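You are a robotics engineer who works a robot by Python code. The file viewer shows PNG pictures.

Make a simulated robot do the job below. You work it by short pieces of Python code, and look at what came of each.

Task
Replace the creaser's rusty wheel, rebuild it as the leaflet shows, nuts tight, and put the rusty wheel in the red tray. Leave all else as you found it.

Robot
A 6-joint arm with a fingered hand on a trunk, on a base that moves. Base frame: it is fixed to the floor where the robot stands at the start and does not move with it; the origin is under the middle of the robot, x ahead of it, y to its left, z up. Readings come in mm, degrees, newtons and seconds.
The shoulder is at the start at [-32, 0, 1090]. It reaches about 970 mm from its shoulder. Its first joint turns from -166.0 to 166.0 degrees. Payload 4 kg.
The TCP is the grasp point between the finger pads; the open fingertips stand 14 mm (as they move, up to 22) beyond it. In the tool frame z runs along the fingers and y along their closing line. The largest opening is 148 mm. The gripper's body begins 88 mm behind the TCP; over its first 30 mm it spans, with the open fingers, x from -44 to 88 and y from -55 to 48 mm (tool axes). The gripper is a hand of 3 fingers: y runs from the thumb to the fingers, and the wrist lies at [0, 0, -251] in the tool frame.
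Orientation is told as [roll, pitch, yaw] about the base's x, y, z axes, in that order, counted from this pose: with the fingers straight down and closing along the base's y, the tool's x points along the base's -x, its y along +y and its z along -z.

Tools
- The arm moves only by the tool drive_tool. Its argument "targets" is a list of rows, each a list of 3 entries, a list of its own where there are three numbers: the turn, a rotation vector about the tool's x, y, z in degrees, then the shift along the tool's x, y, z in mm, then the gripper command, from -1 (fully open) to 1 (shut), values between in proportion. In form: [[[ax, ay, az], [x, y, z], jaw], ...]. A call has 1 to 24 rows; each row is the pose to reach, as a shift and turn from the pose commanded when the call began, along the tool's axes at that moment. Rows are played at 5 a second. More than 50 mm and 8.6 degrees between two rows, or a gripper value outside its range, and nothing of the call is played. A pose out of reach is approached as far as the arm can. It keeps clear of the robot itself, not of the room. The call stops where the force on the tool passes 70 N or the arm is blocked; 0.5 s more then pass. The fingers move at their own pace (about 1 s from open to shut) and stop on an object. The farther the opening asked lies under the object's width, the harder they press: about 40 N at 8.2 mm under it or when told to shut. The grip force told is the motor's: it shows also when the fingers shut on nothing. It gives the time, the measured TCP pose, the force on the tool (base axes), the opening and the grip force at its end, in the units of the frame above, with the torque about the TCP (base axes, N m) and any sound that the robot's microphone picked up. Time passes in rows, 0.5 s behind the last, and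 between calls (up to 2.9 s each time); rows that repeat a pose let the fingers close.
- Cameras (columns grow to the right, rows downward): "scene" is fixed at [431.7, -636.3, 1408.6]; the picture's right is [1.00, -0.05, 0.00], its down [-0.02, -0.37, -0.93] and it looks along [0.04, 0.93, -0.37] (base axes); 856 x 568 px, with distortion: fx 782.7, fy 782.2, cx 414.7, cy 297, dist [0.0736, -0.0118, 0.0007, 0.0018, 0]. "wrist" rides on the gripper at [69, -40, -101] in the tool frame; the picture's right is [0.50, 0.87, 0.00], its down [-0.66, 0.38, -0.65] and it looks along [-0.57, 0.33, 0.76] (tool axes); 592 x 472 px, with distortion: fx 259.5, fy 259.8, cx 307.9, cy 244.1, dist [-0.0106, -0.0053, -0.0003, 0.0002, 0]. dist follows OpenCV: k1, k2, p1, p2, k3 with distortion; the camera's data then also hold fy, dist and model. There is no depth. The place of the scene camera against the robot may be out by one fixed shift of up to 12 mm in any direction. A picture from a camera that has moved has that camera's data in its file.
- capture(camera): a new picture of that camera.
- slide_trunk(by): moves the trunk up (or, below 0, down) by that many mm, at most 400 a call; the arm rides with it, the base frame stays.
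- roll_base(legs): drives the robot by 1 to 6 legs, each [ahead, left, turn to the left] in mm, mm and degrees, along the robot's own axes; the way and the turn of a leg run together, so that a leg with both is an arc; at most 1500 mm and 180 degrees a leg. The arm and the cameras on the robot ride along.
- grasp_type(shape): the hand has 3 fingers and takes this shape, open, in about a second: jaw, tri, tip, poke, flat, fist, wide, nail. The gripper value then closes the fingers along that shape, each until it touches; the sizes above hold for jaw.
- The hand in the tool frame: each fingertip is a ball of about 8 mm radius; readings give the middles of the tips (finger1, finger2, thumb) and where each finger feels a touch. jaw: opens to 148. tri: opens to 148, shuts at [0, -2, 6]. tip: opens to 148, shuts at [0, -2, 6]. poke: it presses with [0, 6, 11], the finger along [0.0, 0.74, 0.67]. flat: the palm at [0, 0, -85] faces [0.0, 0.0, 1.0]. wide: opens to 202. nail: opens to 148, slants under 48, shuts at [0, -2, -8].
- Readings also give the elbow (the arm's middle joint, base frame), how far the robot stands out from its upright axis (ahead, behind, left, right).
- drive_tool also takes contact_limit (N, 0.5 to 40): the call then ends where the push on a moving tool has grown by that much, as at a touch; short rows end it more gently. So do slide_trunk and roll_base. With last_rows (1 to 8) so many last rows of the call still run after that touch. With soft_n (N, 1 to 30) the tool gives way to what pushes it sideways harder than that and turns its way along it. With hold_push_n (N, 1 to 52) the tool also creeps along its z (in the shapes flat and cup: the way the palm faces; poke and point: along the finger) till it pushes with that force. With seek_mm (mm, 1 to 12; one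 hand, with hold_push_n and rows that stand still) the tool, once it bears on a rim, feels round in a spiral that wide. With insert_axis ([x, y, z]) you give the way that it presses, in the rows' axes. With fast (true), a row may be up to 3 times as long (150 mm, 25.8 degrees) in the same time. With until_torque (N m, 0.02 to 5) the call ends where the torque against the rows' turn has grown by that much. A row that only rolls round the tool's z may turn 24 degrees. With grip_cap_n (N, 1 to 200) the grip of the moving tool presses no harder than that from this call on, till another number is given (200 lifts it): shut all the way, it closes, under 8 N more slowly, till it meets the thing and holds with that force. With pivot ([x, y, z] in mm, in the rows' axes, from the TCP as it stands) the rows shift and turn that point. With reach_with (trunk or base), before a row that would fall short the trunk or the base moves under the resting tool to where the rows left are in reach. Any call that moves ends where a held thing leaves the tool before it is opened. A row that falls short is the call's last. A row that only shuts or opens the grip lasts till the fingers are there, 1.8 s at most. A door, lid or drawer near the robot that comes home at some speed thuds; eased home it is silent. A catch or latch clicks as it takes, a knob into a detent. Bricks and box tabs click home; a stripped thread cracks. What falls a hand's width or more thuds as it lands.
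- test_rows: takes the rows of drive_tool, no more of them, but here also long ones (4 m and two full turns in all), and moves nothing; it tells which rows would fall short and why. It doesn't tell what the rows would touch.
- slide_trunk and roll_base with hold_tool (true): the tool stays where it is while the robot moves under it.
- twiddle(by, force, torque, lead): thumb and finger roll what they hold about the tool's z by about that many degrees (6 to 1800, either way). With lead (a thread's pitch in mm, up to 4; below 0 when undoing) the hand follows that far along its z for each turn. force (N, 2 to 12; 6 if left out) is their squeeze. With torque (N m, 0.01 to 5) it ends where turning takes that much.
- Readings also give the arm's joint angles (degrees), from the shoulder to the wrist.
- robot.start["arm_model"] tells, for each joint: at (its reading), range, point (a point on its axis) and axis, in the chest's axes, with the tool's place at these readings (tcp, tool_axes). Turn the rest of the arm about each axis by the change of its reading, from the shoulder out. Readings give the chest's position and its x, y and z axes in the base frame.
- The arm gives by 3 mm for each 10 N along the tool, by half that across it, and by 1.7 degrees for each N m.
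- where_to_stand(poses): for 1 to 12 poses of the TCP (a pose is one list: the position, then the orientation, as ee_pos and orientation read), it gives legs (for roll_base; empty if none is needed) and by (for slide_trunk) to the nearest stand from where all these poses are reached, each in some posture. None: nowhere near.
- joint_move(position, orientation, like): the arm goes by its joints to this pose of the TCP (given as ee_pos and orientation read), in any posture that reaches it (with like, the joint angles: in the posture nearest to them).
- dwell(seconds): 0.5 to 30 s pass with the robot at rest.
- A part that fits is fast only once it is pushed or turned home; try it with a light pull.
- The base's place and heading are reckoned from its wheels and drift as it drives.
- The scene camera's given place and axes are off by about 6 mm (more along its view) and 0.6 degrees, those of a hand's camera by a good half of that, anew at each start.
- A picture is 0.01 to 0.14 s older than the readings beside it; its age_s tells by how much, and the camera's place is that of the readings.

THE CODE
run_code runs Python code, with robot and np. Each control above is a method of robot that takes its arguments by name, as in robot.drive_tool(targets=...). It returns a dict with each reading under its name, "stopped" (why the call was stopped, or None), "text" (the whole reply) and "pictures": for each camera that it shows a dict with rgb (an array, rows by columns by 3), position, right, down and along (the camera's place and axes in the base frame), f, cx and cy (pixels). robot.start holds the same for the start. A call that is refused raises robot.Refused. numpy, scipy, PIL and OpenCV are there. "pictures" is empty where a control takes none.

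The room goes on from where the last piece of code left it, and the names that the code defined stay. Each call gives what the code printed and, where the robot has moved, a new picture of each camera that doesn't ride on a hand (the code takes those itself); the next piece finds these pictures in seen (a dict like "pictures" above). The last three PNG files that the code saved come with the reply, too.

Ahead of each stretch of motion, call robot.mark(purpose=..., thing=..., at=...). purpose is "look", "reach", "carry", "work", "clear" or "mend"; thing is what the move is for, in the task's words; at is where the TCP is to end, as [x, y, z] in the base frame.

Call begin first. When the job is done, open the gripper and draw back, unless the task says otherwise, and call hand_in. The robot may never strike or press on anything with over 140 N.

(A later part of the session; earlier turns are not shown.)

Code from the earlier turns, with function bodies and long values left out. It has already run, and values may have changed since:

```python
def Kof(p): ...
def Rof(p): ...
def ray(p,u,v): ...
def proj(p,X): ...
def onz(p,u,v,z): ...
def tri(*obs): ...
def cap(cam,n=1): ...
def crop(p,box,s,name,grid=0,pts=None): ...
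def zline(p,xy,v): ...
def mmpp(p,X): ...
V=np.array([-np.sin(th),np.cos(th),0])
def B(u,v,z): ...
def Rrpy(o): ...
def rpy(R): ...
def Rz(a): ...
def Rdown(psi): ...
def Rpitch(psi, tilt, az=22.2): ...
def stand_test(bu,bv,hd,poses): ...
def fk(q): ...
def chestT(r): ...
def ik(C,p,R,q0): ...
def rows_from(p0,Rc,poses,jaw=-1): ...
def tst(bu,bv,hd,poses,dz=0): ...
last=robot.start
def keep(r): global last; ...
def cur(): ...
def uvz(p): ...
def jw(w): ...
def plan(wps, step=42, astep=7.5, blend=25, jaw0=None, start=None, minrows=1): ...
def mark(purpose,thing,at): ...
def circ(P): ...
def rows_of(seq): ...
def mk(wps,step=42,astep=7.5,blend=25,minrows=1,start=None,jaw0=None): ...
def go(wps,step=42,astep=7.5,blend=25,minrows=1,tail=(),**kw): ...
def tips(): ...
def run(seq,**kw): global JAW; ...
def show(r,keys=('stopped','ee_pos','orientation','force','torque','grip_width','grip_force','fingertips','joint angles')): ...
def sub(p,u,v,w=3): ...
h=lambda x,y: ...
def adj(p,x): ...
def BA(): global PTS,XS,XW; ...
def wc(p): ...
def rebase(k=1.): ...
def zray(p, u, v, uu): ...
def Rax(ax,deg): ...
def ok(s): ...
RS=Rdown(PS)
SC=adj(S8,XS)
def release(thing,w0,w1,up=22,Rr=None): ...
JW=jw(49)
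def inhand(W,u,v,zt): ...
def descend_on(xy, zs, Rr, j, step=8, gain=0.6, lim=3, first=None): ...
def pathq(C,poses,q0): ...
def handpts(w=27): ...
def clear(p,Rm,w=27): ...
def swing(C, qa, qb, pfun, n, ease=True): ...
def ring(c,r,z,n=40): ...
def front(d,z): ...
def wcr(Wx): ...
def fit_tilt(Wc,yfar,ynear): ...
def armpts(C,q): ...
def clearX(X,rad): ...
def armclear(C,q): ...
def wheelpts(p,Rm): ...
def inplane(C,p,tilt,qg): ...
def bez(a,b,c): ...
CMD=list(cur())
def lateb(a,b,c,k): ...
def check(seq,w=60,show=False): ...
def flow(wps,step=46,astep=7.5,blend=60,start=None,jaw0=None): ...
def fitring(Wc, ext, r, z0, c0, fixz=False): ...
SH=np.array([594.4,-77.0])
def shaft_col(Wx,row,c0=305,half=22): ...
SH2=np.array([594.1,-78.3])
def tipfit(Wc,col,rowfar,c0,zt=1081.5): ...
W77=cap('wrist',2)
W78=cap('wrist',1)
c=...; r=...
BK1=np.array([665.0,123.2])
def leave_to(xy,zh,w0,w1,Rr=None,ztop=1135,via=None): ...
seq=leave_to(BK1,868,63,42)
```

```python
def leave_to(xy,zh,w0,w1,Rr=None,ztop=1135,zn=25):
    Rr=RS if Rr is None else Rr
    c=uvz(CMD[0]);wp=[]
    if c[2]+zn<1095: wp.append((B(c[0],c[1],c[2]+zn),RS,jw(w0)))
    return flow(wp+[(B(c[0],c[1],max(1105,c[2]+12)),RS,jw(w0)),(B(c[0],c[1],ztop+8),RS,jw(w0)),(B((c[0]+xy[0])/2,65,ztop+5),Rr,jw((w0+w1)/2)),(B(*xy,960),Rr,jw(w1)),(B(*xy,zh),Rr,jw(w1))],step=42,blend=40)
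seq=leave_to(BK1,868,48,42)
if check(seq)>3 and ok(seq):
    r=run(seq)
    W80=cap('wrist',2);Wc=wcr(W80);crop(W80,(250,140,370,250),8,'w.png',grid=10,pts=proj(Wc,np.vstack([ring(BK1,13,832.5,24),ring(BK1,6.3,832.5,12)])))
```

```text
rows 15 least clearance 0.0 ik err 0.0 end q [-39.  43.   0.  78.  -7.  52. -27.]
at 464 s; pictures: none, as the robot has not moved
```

```python
if check(seq)>-1 and ok(seq):
    r=run(seq)
    W80=cap('wrist',2);Wc=wcr(W80);crop(W80,(250,140,370,250),8,'w.png',grid=10,pts=proj(Wc,np.vstack([ring(BK1,13,832.5,24),ring(BK1,6.3,832.5,12)])))
```

```text
rows 15 least clearance 0.0 ik err 0.0 end q [-39.  43.   0.  78.  -7.  52. -27.]
ee_pos: [568.6, 366.6, 867.1] | orientation: [-0.1, 0.0, -19.3] | force: [0.2, -0.4, 0.4] | torque: [0.0, 0.01, 0.04] | grip_width: 42.4 | grip_force: 0.0 | fingertips: [[24.9, 13.6, 5.5], [-26.0, 13.9, 6.5], [0.6, -29.8, 5.2]] | joint angles: [-39.2, 43.4, 0.0, 77.3, -7.2, 52.4, -27.4]
   uvz [665.  124.6 867.1] meas-cmd [-0.   1.4 -0.9] [-0.1  0.   0. ] F uvz [ 0.  -0.4  0.4]
at 467 s; pictures: scene, w.png
```

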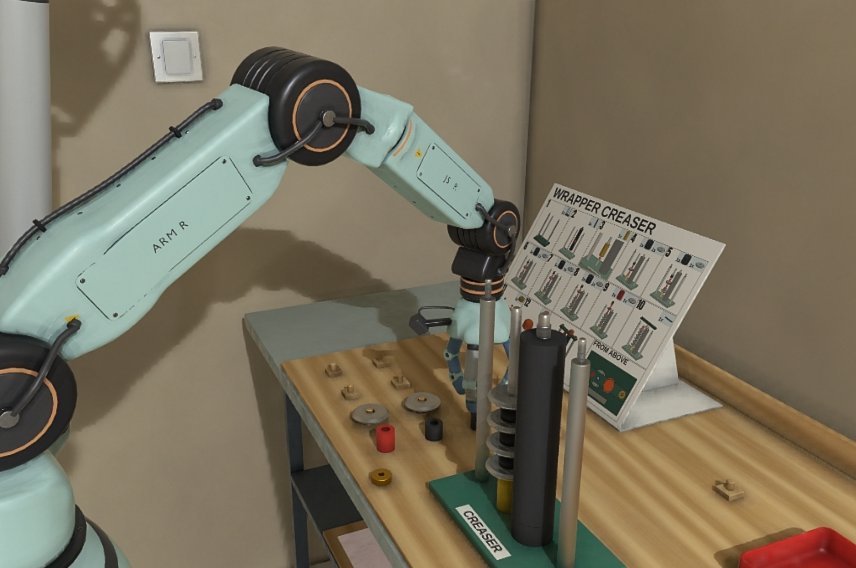

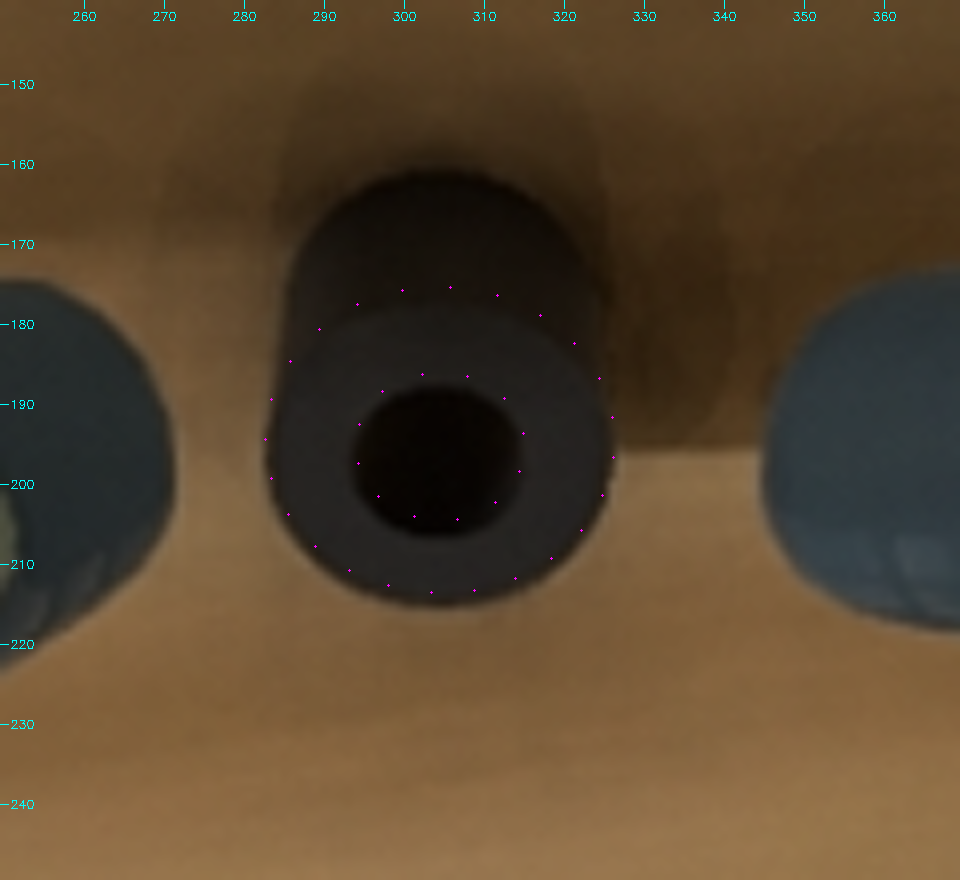

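```python
xy=uvz(onz(Wc,304.1,197.1,832.5))[:2];print(xy)
r=descend_on(xy,[845,832],RS,jw(38),step=10)
W81=cap('wrist',1);crop(W81,(240,170,380,290),5,'w0.png',grid=10)
print('spacer vs TCP',xy-uvz(cur()[0])[:2])
```

```text
[666.  122.7]
ee_pos: [569.5, 365.2, 842.4] | orientation: [0.0, 0.0, -19.3] | force: [0.2, -0.7, -0.3] | torque: [0.05, 0.02, 0.0] | grip_width: 37.0 | grip_force: 0.2 | fingertips: [[23.6, 13.6, 6.4], [-22.9, 14.1, 6.5], [-0.4, -27.0, 5.4]] | joint angles: [-38.8, 45.5, 0.0, 77.3, -7.4, 50.2, -27.4]
   uvz [665.3 122.9 842.4] meas-cmd [-0.3  0.9 -2.6] [0. 0. 0.] F uvz [-0.1 -0.7 -0.3]
ee_pos: [570.1, 364.2, 831.4] | orientation: [-0.1, 0.0, -19.3] | force: [-0.4, 0.1, 0.6] | torque: [0.01, -0.04, 0.04] | grip_width: 37.0 | grip_force: 0.1 | fingertips: [[23.6, 13.6, 6.4], [-22.9, 14.1, 6.5], [-0.4, -27.0, 5.4]] | joint angles: [-38.6, 46.6, 0.0, 77.4, -7.5, 49.1, -27.5]
   uvz [665.4 121.8 831.4] meas-cmd [-0.6 -0.3 -0.6] [-0.1  0.   0. ] F uvz [-0.3  0.2  0.6]
spacer vs TCP [0.5 0.9]
at 470 s; pictures: scene, w0.png
```

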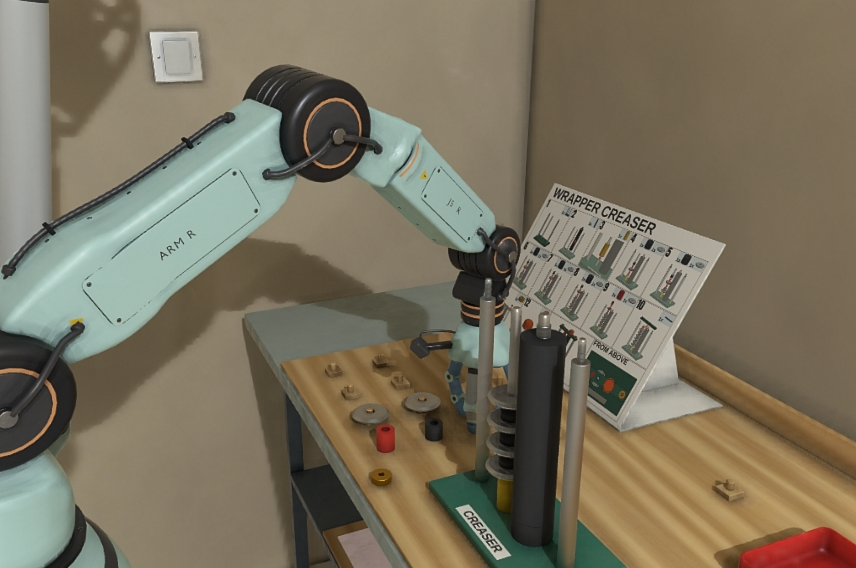

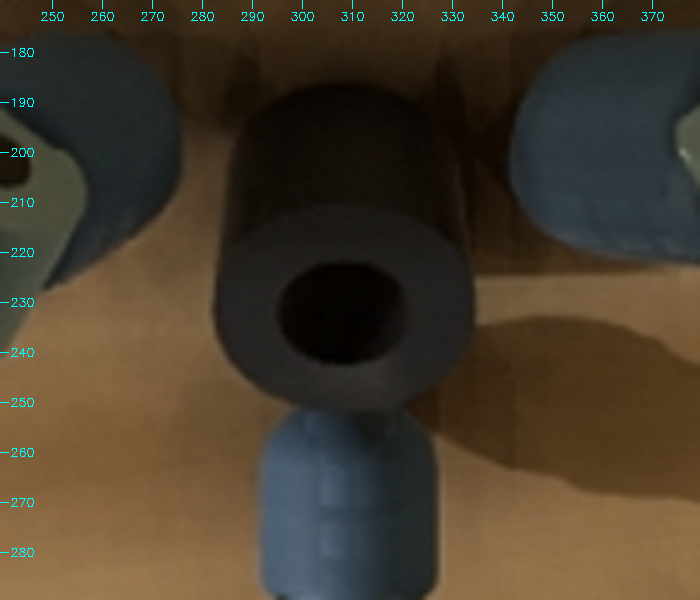

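```python
c=CMD[0].copy()
r=run([(c,RS,jw(29)),(c,RS,1.),(c,RS,1.),(c,RS,1.)],grip_cap_n=12)
zg=cur()[0][2]
W82=cap('wrist',1);crop(W82,(240,170,380,290),5,'w0.png',grid=10)
def to_shaft(T,zh,j,ztop=1148,zl=40):
    c=uvz(CMD[0])
    return flow([(B(c[0],c[1],c[2]+zl+40),RS,j),(B((c[0]+T[0])/2,min(c[1],70),ztop),RS,j),(B(*T,ztop+4),RS,j),(B(*T,zh),RS,j)],step=40,blend=45)
SH3=np.array([593.8,-77.3])
if 21<last['grip_width']<27 and last['grip_force']>8:
    mark('carry','black spacer',B(*SH3,1000))
    seq=to_shaft(SH3,1113,1.)
    if check(seq)>5 and ok(seq):
        r=run(seq)
        W83=cap('wrist',2);crop(W83,(240,130,380,290),6,'w.png',grid=10)
        S19=cap('scene',4);crop(S19,(470,250,570,340),9,'s.png',grid=10)
```

```text
ee_pos: [570.3, 364.2, 831.4] | orientation: [0.0, 0.0, -19.3] | force: [-0.3, -0.6, 0.1] | torque: [0.0, -0.01, 0.0] | grip_width: 24.6 | grip_force: 11.6 | fingertips: [[16.1, 9.5, 5.1], [-15.1, 8.1, 3.7], [0.6, -16.9, 4.5]] | joint angles: [-38.6, 46.6, 0.0, 77.4, -7.5, 49.1, -27.5]
   > mean force: [-0.04, -0.11, 0.23]
   > touch: [[10.9, 7.0, 5.3], [-9.7, 7.1, 4.2], [0.9, -11.8, 5.3]]
   uvz [665.6 121.7 831.4] meas-cmd [-0.4 -0.4 -0.6] [0. 0. 0.] F uvz [-0.5 -0.4  0.1]
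rows 14 least clearance 16.0 ik err 0.0 end q [-21.  13.   0.  85.  -3.  73. -49.]
ee_pos: [578.7, 154.2, 1111.6] | orientation: [0.0, 0.0, -19.3] | force: [-0.3, -0.4, -0.1] | torque: [-0.02, -0.03, 0.0] | grip_width: 24.6 | grip_force: 11.8 | fingertips: [[16.1, 9.5, 5.1], [-15.1, 8.1, 3.7], [0.6, -16.9, 4.5]] | joint angles: [-20.8, 12.8, 0.0, 85.2, -3.3, 73.5, -49.1]
   > touch: [[11.1, 7.2, 4.9], [-10.1, 7.3, 3.5], [1.7, -12.4, 4.3]]
   uvz [ 594.1  -75.9 1111.6] meas-cmd [ 0.3  1.4 -1.4] [0. 0. 0.] F uvz [-0.4 -0.3 -0.1]
at 474 s; pictures: scene, w0.png, w.png, s.png
```

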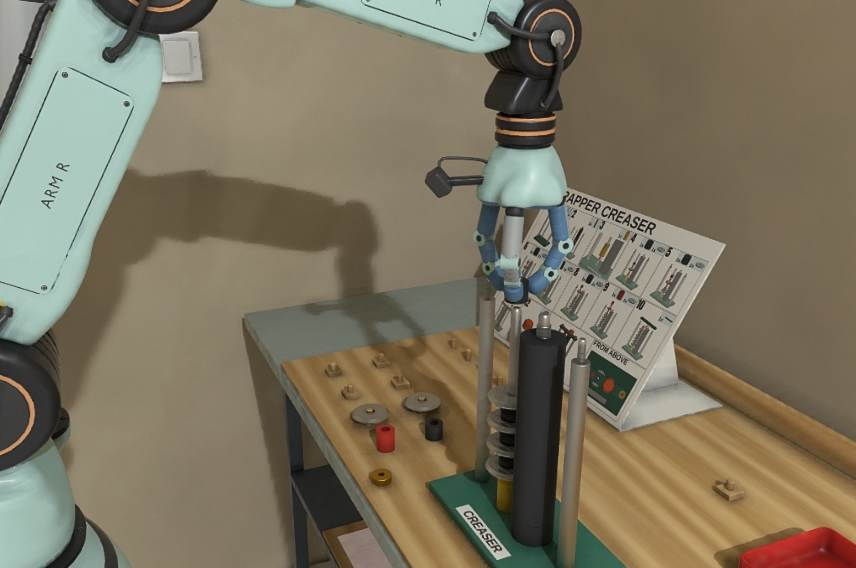

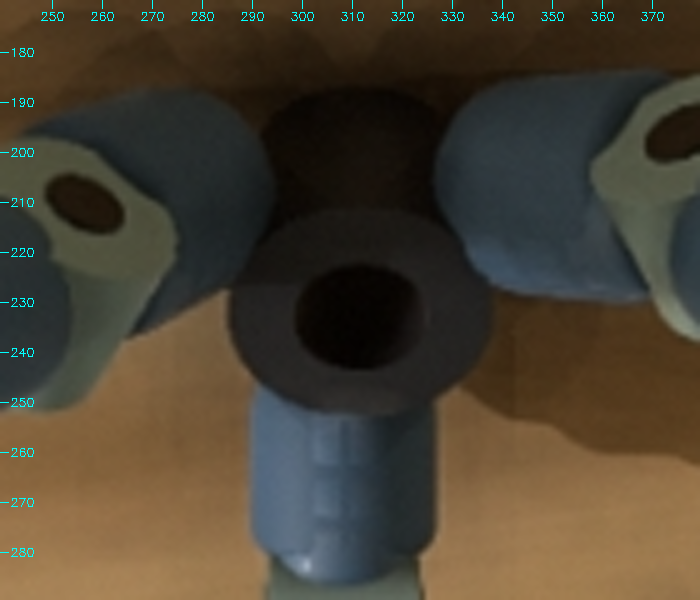

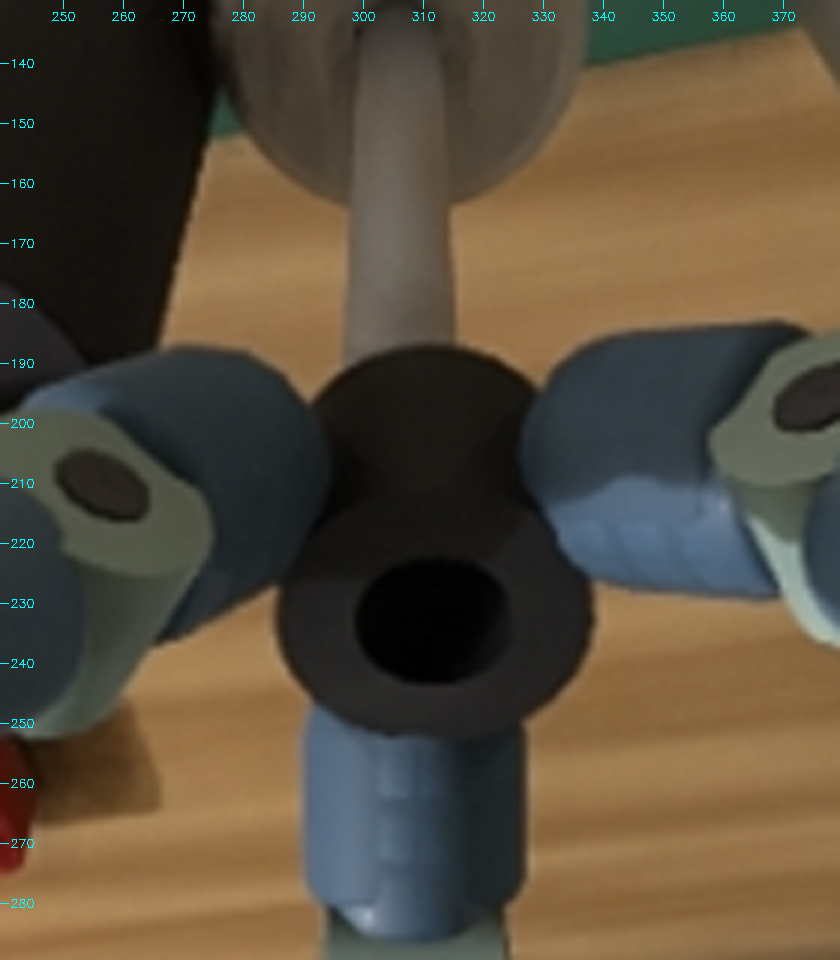

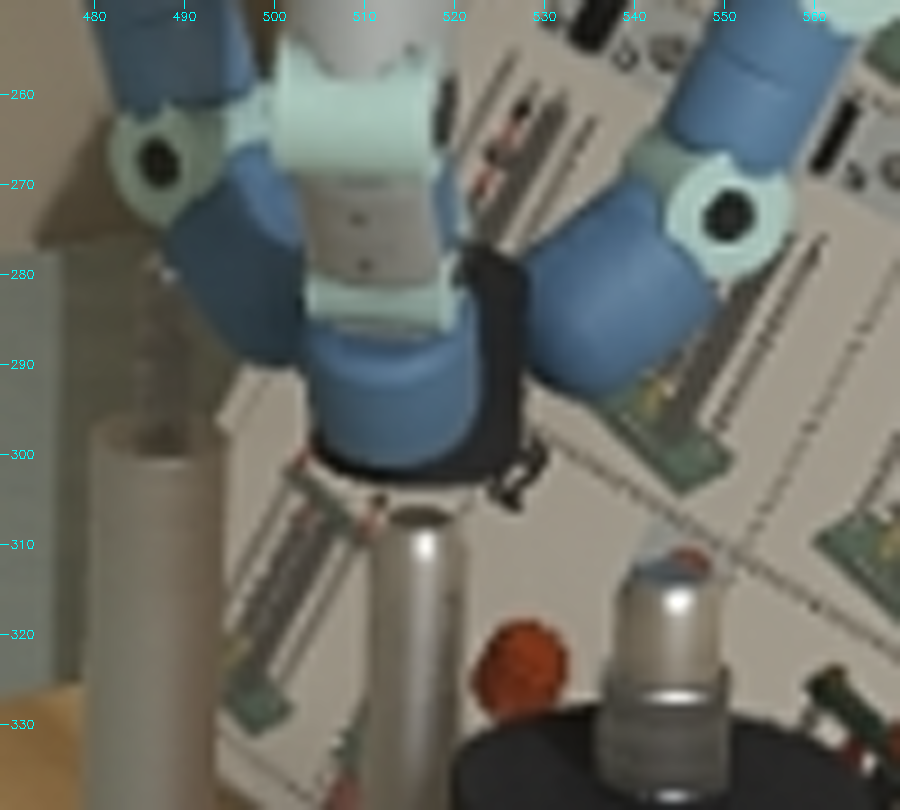

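```python
RW=uvz(RS@np.array([.5,.866,0]))[:2];RSc=np.array([.842,-.54]);print(RW)
def lateral(Wx,holepx,zt,rows=(168,175,182),c0=306):
    # offset of the held part's axis from the shaft along the picture's right, in mm
    Wc=wcr(Wx);p,Rm=cur();hw=inhand(Wx,*holepx,zt);hc=uvz(p+Rm@hw)[:2];out=[]
    for row in rows:
        l,r_,m=shaft_col(Wx,row,c0);z,col=zline(Wc,B(*hc,0)[:2],row);dep=(B(*hc,z)-Wc['position'])@Wc['along'];out.append((col-m)*dep/259.5)
    print('hole in tool',hw,'uv',hc,'lateral',np.round(out,2));return np.mean(out),hc
def solve2(a,b): return np.linalg.solve(np.array([RW,RSc]),[a,b])
a,hc=lateral(W83,(311.8,232.8),-1.1)
def scene_dx(col,z):
    c=proj(SC,B(594.4,-77.0,z));return (col-c[0]-.2)*1.09
print('scene',scene_dx(515.7,1094),'offset',solve2(a,scene_dx(515.7,1094)),'by reading',hc-SH3)
```

```text
[0.2 1. ]
hole in tool [ 1.   0.3 -1.1] uv [593.5 -75. ] lateral [1.3 1.1 1.2]
scene -1.429733161027904 offset [-0.8  1.4] by reading [-0.3  2.3]
at 474 s; pictures: none, as the robot has not moved
```

```python
c=uvz(CMD[0])[:2]+[.5,-1.9]
seq=[(B(*c,z),RS,1.) for z in (1111,1108.5,1106.5,1105,1103.5,1102,1099,1092,1080,1066,1052,1038,1024,1012,1005,1002.5,1001,999.5)]
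r=run(seq,contact_limit=3.5)
W84=cap('wrist',1);crop(W84,(220,120,400,300),4,'w.png',grid=10)
S20=cap('scene',3);crop(S20,(450,300,570,450),6,'s.png',grid=10)
```

```text
ee_pos: [579.6, 149.3, 998.4] | orientation: [-0.1, 0.0, -19.3] | force: [-0.3, -0.8, -0.6] | torque: [-0.03, 0.0, -0.02] | grip_width: 25.1 | grip_force: 11.6 | fingertips: [[16.2, 9.7, 3.7], [-15.1, 8.1, 3.7], [0.6, -16.9, 4.5]] | joint angles: [-19.8, 18.4, 0.0, 96.0, -3.7, 57.0, -49.0]
   > touch: [[10.1, 7.4, 3.3], [-10.3, 7.2, 3.7], [2.0, -11.2, 5.2]]
   uvz [593.  -80.8 998.4] meas-cmd [-1.3 -1.6 -1.1] [-0.1  0.   0. ] F uvz [-0.6 -0.6 -0.6]
at 480 s; pictures: scene, w.png, s.png
```

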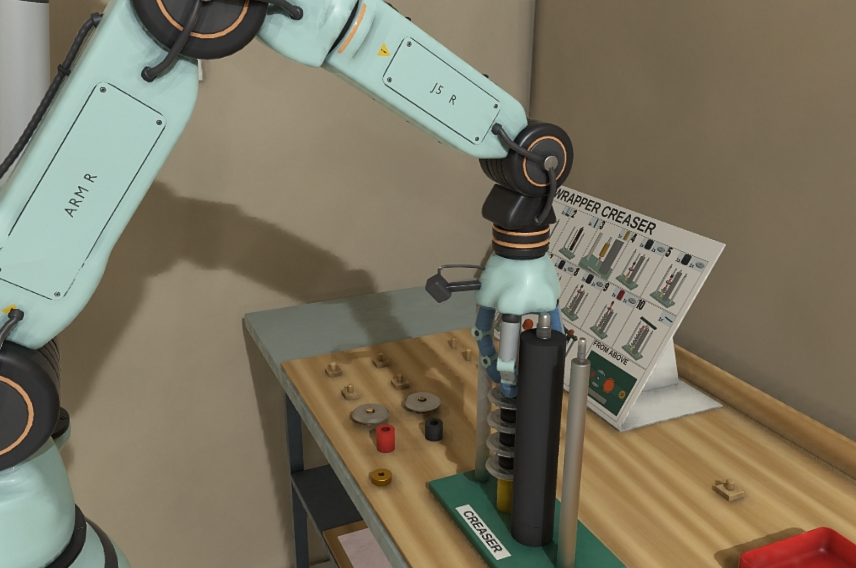

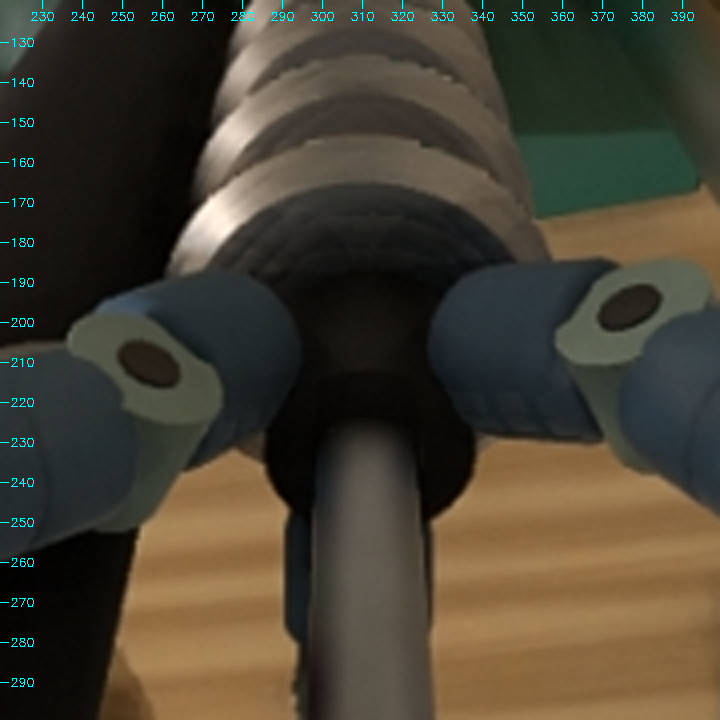

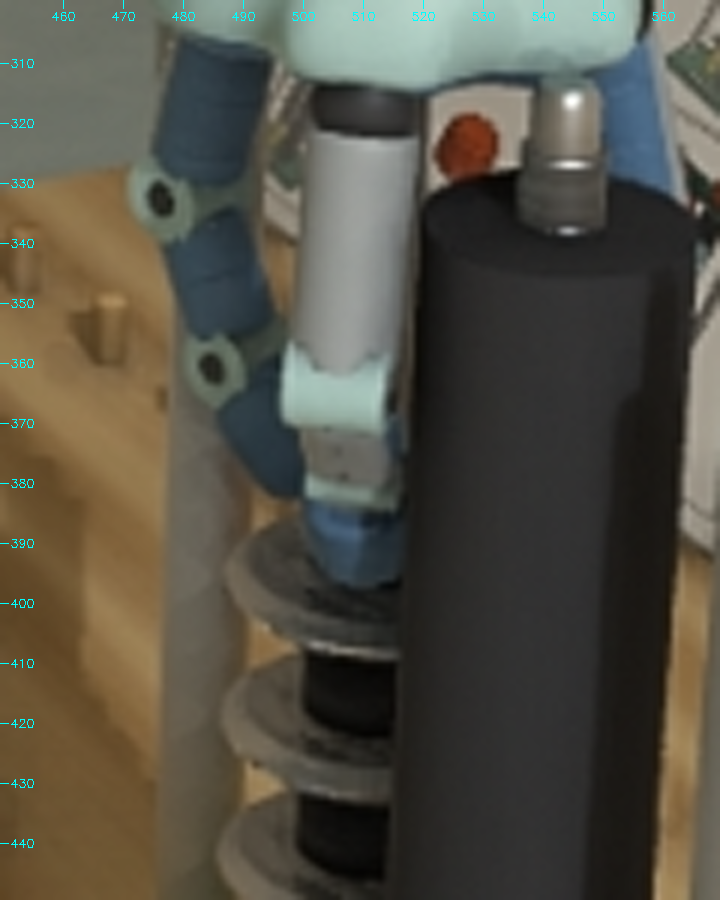

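```python
c=CMD[0].copy();mark('clear','black spacer',c+[0,0,12])
r=run([(c,RS,jw(30)),(c,RS,jw(38)),(c+V*1.5+[0,0,12],RS,jw(38))])
WH2=np.array([612.6,206.0])
mark('reach','wheel',B(*WH2,825.2))
seq=leave_to(WH2,868,40,68)
if check(seq)>-1.5 and ok(seq):
    r=run(seq)
    W85=cap('wrist',2);Wc=wcr(W85)
    crop(W85,(250,120,370,230),8,'w.png',grid=10,pts=proj(Wc,np.vstack([ring(WH2,28.3,820.5),ring(WH2,24.2,824.5),ring(WH2,6.65,824.5,16)])))
```

```text
ee_pos: [581.1, 153.0, 1010.0] | orientation: [0.0, 0.0, -19.3] | force: [-0.7, 0.0, 0.4] | torque: [0.0, -0.02, 0.0] | grip_width: 38.1 | grip_force: 0.0 | fingertips: [[23.4, 12.6, 6.8], [-23.5, 12.4, 5.6], [0.0, -26.4, 6.7]] | joint angles: [-20.0, 17.8, 0.0, 94.9, -3.6, 58.7, -49.0]
   uvz [ 595.8  -77.9 1010. ] meas-cmd [ 1.5 -0.2 -1.5] [0. 0. 0.] F uvz [-0.6  0.3  0.4]
rows 16 least clearance 1.0 ik err 0.0 end q [-48.  42.   0.  83.  -9.  50. -17.]
ee_pos: [486.7, 422.6, 867.0] | orientation: [-0.1, 0.0, -19.3] | force: [0.0, 0.9, -0.2] | torque: [0.0, 0.01, -0.01] | grip_width: 67.4 | grip_force: 0.1 | fingertips: [[35.6, 20.9, 5.9], [-35.5, 20.4, 6.0], [0.9, -41.7, 5.8]] | joint angles: [-48.4, 41.5, 0.0, 83.0, -8.9, 49.7, -16.8]
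   uvz [610.3 207.4 867. ] meas-cmd [-2.3  1.4 -1. ] [-0.1  0.   0. ] F uvz [ 0.3  0.8 -0.2]
at 486 s; pictures: scene, w.png
```

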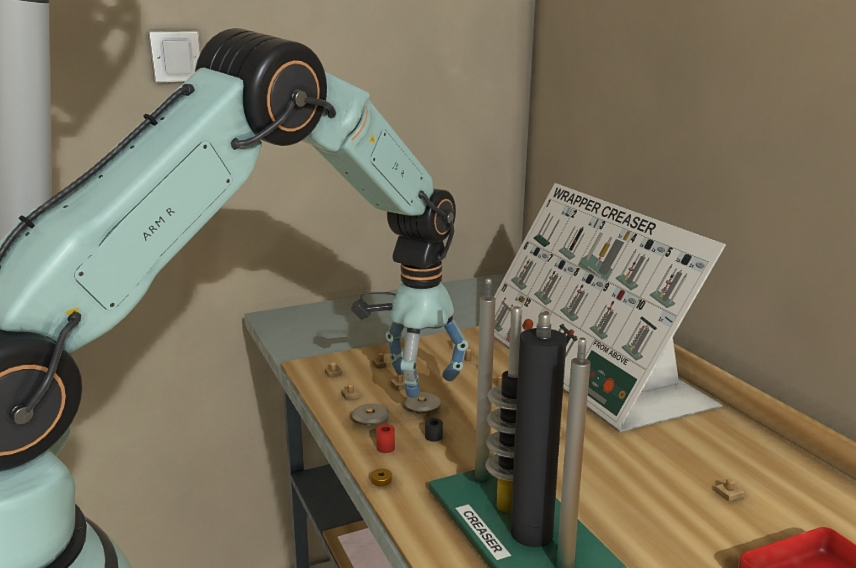

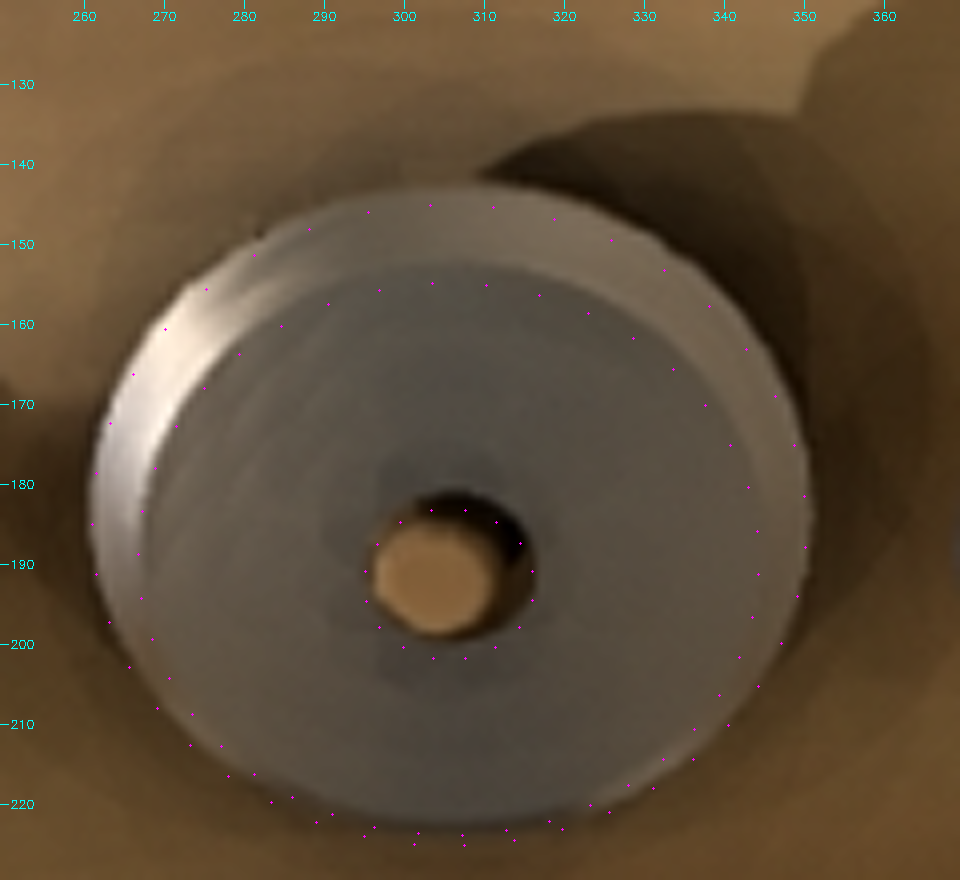

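```python
def rel(Wx,col,row,z):
    return uvz(onz(wcr(Wx),col,row,z)-cur()[0])[:2]
d=rel(W85,305.8,190.2,824.5+(cur()[0][2]-CMD[0][2])*.5);print(d)
c=uvz(CMD[0])[:2]+d
r=go([(B(*c,848),RS,jw(66)),(B(*c,825.4),RS,jw(65))],step=10,contact_limit=3)
tips()
W86=cap('wrist',2);crop(W86,(220,160,400,320),5,'w.png',grid=10)
```

```text
[ 0.8 -1. ]
ee_pos: [488.5, 420.2, 826.0] | orientation: [0.0, 0.0, -19.3] | force: [-1.2, -0.3, 0.5] | torque: [-0.01, -0.02, 0.02] | grip_width: 66.1 | grip_force: 0.0 | fingertips: [[34.6, 21.0, 6.8], [-34.2, 20.7, 6.3], [-0.6, -41.7, 5.5]] | joint angles: [-47.7, 45.4, 0.0, 83.3, -9.4, 45.5, -16.6]
   uvz [611.1 204.5 826. ] meas-cmd [-2.4 -0.6  0.6] [0. 0. 0.] F uvz [-1.2  0.2  0.5]
   tips centre uvz [610.2 203.9 819.8] r 40.7 z [819.2 819.7 820.5]
at 488 s; pictures: scene, w.png
```

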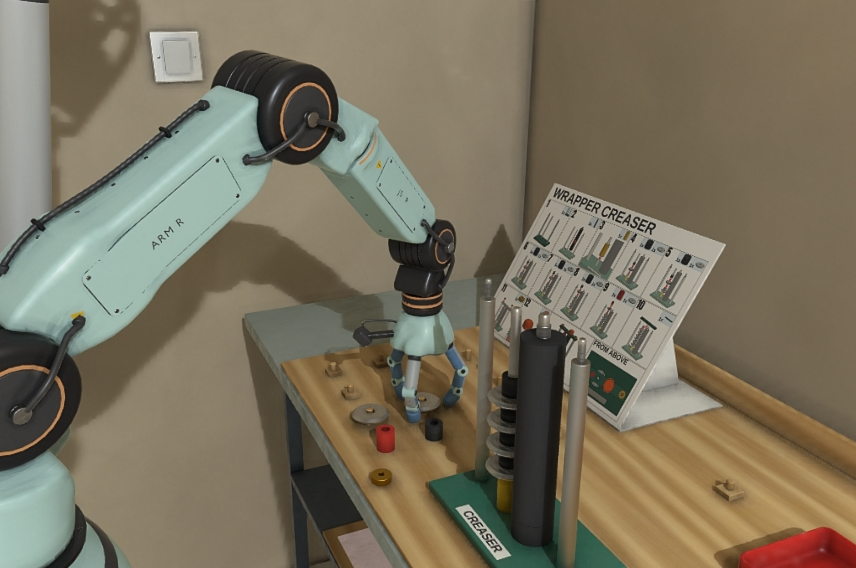

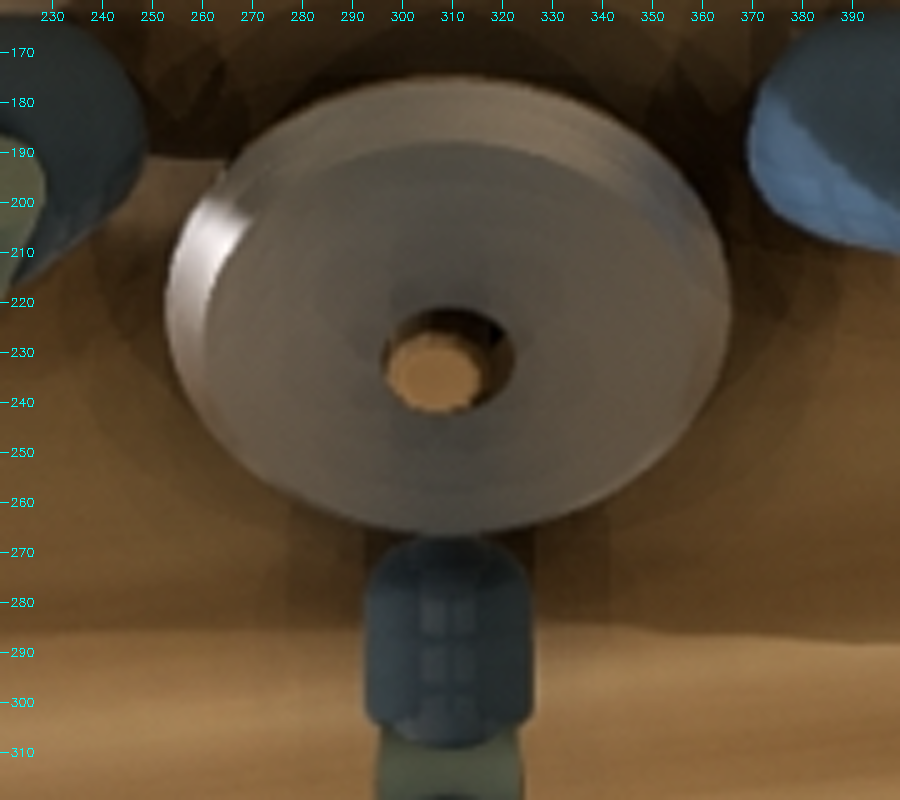

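```python
c=CMD[0].copy()
r=run([(c,RS,jw(59)),(c,RS,JW),(c,RS,JW),(c,RS,JW)],grip_cap_n=7)
W87=cap('wrist',1);crop(W87,(220,160,400,320),4,'w0.png',grid=10)
SHC=np.array([594.1,-78.1])
if 5<last['grip_force'] and 50<last['grip_width']<56 and all(isinstance(t,list) for t in last['touch']):
    mark('carry','wheel',B(*SHC,1008))
    seq=[(c+[0,0,z],RS,JW) for z in (4,12,26)]+flow([(c+[0,0,90],RS,JW),(B(600,65,1138),RS,JW),(B(*SHC,1140),RS,JW),(B(*SHC,1096),RS,JW)],step=38,blend=40,start=(c+[0,0,26],RS),jaw0=JW)
    if check(seq)>5 and ok(seq):
        r=run(seq)
        W88=cap('wrist',2);crop(W88,(240,140,380,280),6,'w.png',grid=10)
        S21=cap('scene',4);z=cur()[0][2]
        crop(S21,(470,270,570,350),10,'s.png',grid=10,pts=proj(SC,np.vstack([ring(SH,28.3,z-4.3),ring(SH,6,1060,12)])))
```

```text
ee_pos: [488.5, 420.3, 825.9] | orientation: [0.0, 0.0, -19.3] | force: [0.3, 0.1, -0.1] | torque: [0.05, -0.02, -0.01] | grip_width: 52.5 | grip_force: 7.1 | fingertips: [[28.3, 16.2, 6.7], [-28.3, 15.7, 5.4], [-0.3, -32.5, 5.4]] | joint angles: [-47.7, 45.4, 0.0, 83.3, -9.4, 45.4, -16.6]
   > mean force: [0.07, 0.14, -0.17]
   > touch: [[22.8, 13.0, 4.7], [-22.8, 13.1, 5.1], [0.3, -27.2, 4.5]]
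   uvz [611.1 204.6 825.9] meas-cmd [-2.3 -0.5  0.5] [0. 0. 0.] F uvz [ 0.3 -0.  -0.1]
rows 18 least clearance 10.0 ik err 0.0 end q [-21.  13.   0.  87.  -3.  71. -49.]
ee_pos: [577.9, 149.6, 1093.3] | orientation: [0.0, 0.0, -19.3] | force: [-0.5, 0.1, -1.3] | torque: [0.01, 0.0, 0.02] | grip_width: 51.2 | grip_force: 6.9 | fingertips: [[28.3, 16.2, 6.7], [-27.8, 16.5, 6.5], [0.4, -32.7, 5.8]] | joint angles: [-20.4, 13.1, 0.0, 87.9, -3.3, 70.4, -49.4]
   > touch: [[23.3, 13.2, 5.0], [-22.8, 13.4, 6.1], [-0.9, -27.3, 6.0]]
   uvz [ 591.6  -79.8 1093.3] meas-cmd [-2.5 -1.7 -2.7] [0. 0. 0.] F uvz [-0.4  0.3 -1.3]
at 494 s; pictures: scene, w0.png, w.png, s.png
```

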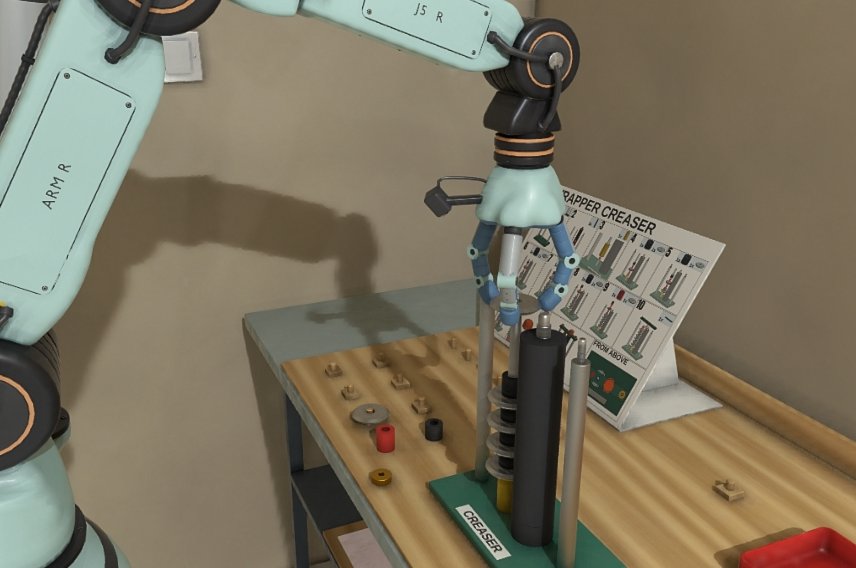

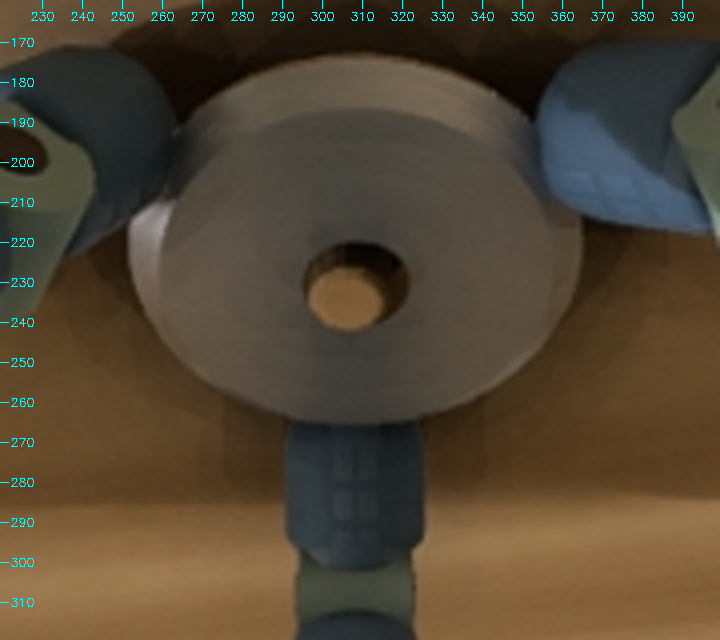

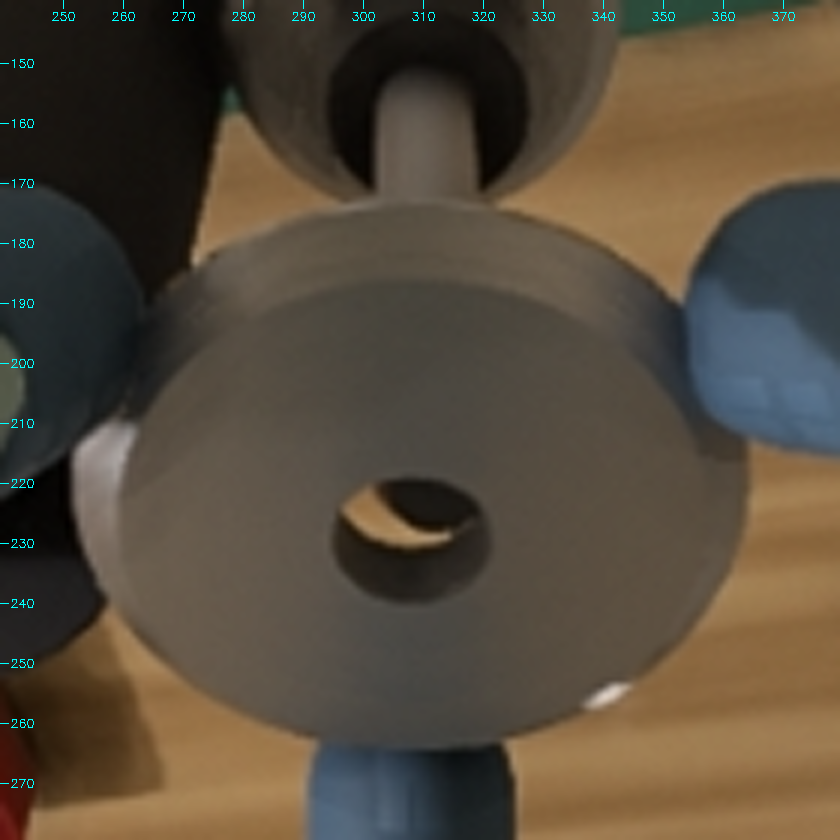

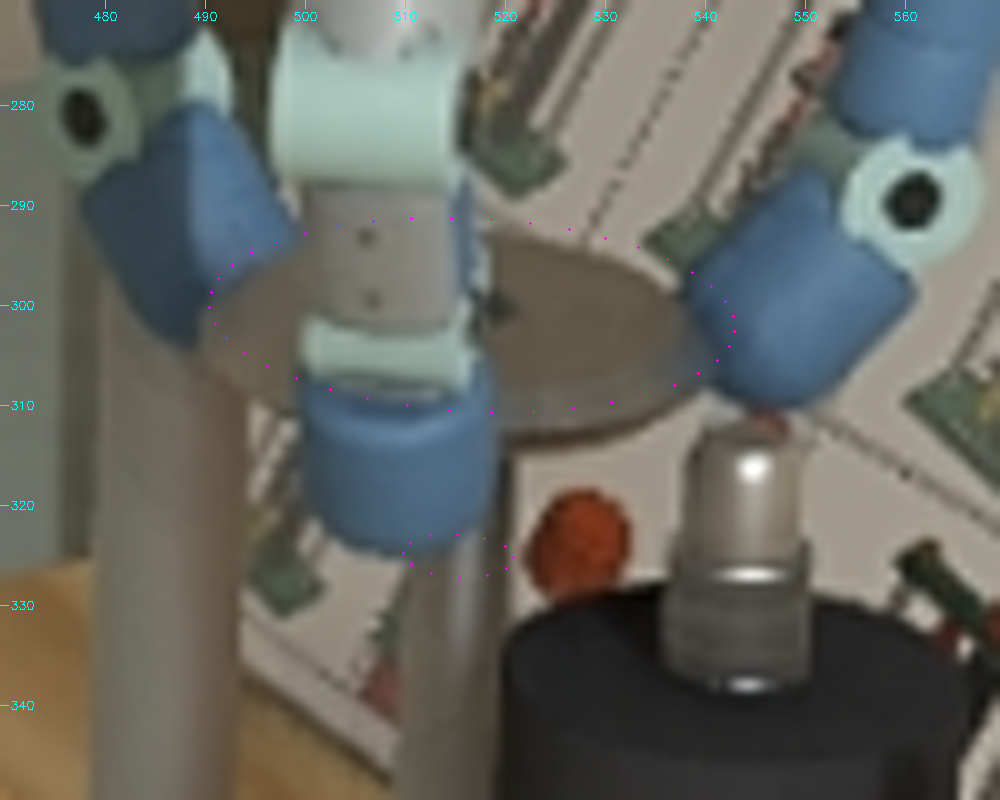

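```python
Wc=wcr(W88);s_=tipfit(Wc,312.3,228.0,SH2);hw=inhand(W88,308,229.4,1.2);p,Rm=cur();print('need',s_-uvz(p+Rm@hw)[:2])
c=uvz(CMD[0])[:2]+[2.1,1.6]
r=run([(B(*c,z),RS,JW) for z in (1095.5,1094.5)])
W89=cap('wrist',2);crop(W89,(285,210,330,250),20,'w.png',grid=5)
```

```text
need [3.4 0.4]
ee_pos: [579.2, 153.6, 1091.2] | orientation: [-0.1, 0.0, -19.3] | force: [0.3, 0.7, -0.7] | torque: [-0.03, 0.02, 0.01] | grip_width: 51.2 | grip_force: 7.1 | fingertips: [[28.3, 16.2, 6.7], [-27.8, 16.5, 6.5], [0.4, -32.7, 5.8]] | joint angles: [-20.7, 13.6, 0.0, 87.3, -3.4, 70.5, -49.0]
   > touch: [[23.5, 13.5, 5.8], [-22.6, 13.5, 5.6], [-0.5, -26.5, 5.7]]
   uvz [ 594.3  -76.6 1091.2] meas-cmd [-1.9 -0.1 -3.3] [-0.1  0.   0. ] F uvz [ 0.5  0.5 -0.7]
at 494 s; pictures: scene, w.png
```

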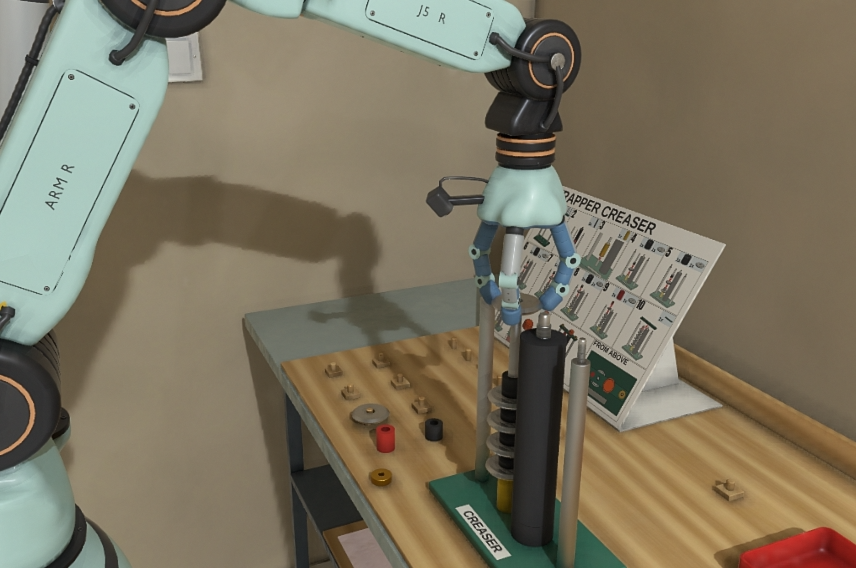

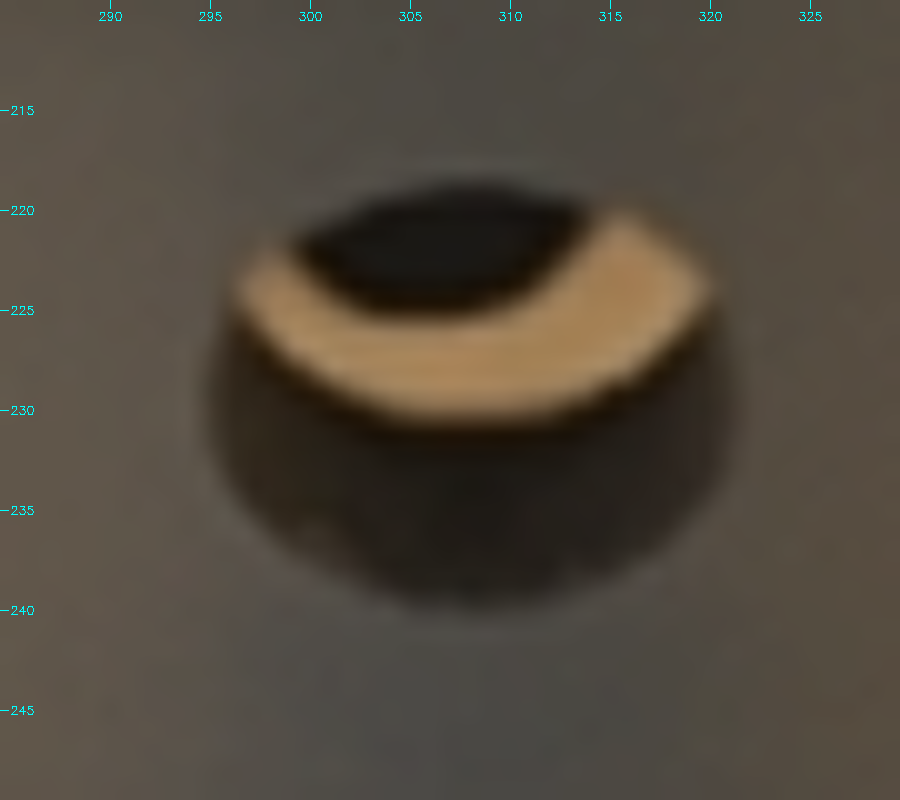

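```python
c=uvz(CMD[0])[:2]+[-.3,-1.0]
seq=[(B(*c,z),RS,JW) for z in (1094,1092.5,1091,1089.5,1088,1085,1079,1068,1054,1040,1027,1018,1014,1012,1010.5,1009)]
r=run(seq,contact_limit=2.5)
W90=cap('wrist',1);crop(W90,(220,120,400,300),4,'w.png',grid=10)
S22=cap('scene',3);crop(S22,(450,300,570,450),6,'s.png',grid=10)
```

```text
ee_pos: [581.0, 152.9, 1015.8] | orientation: [0.0, 0.0, -19.3] | force: [-1.0, -0.6, -2.0] | torque: [-0.02, 0.02, -0.03] | grip_width: 51.1 | grip_force: 7.4 | fingertips: [[28.3, 16.2, 6.7], [-27.6, 15.7, 5.7], [-0.2, -34.4, 5.2]] | joint angles: [-20.2, 17.5, 0.0, 94.6, -3.6, 59.3, -48.9]
   > touch: [[23.7, 13.4, 6.1], [-23.5, 13.4, 5.1], [0.3, -27.7, 5.7]]
   > stopped in row 15: the force on the tool changed by as much as was asked; the commanded pose now lies on the row's line, as far along as the tool got
   uvz [ 595.7  -78.  1015.8] meas-cmd [-0.2 -0.5  0. ] [0. 0. 0.] F uvz [-1.2 -0.2 -2. ]
at 499 s; pictures: scene, w.png, s.png
```

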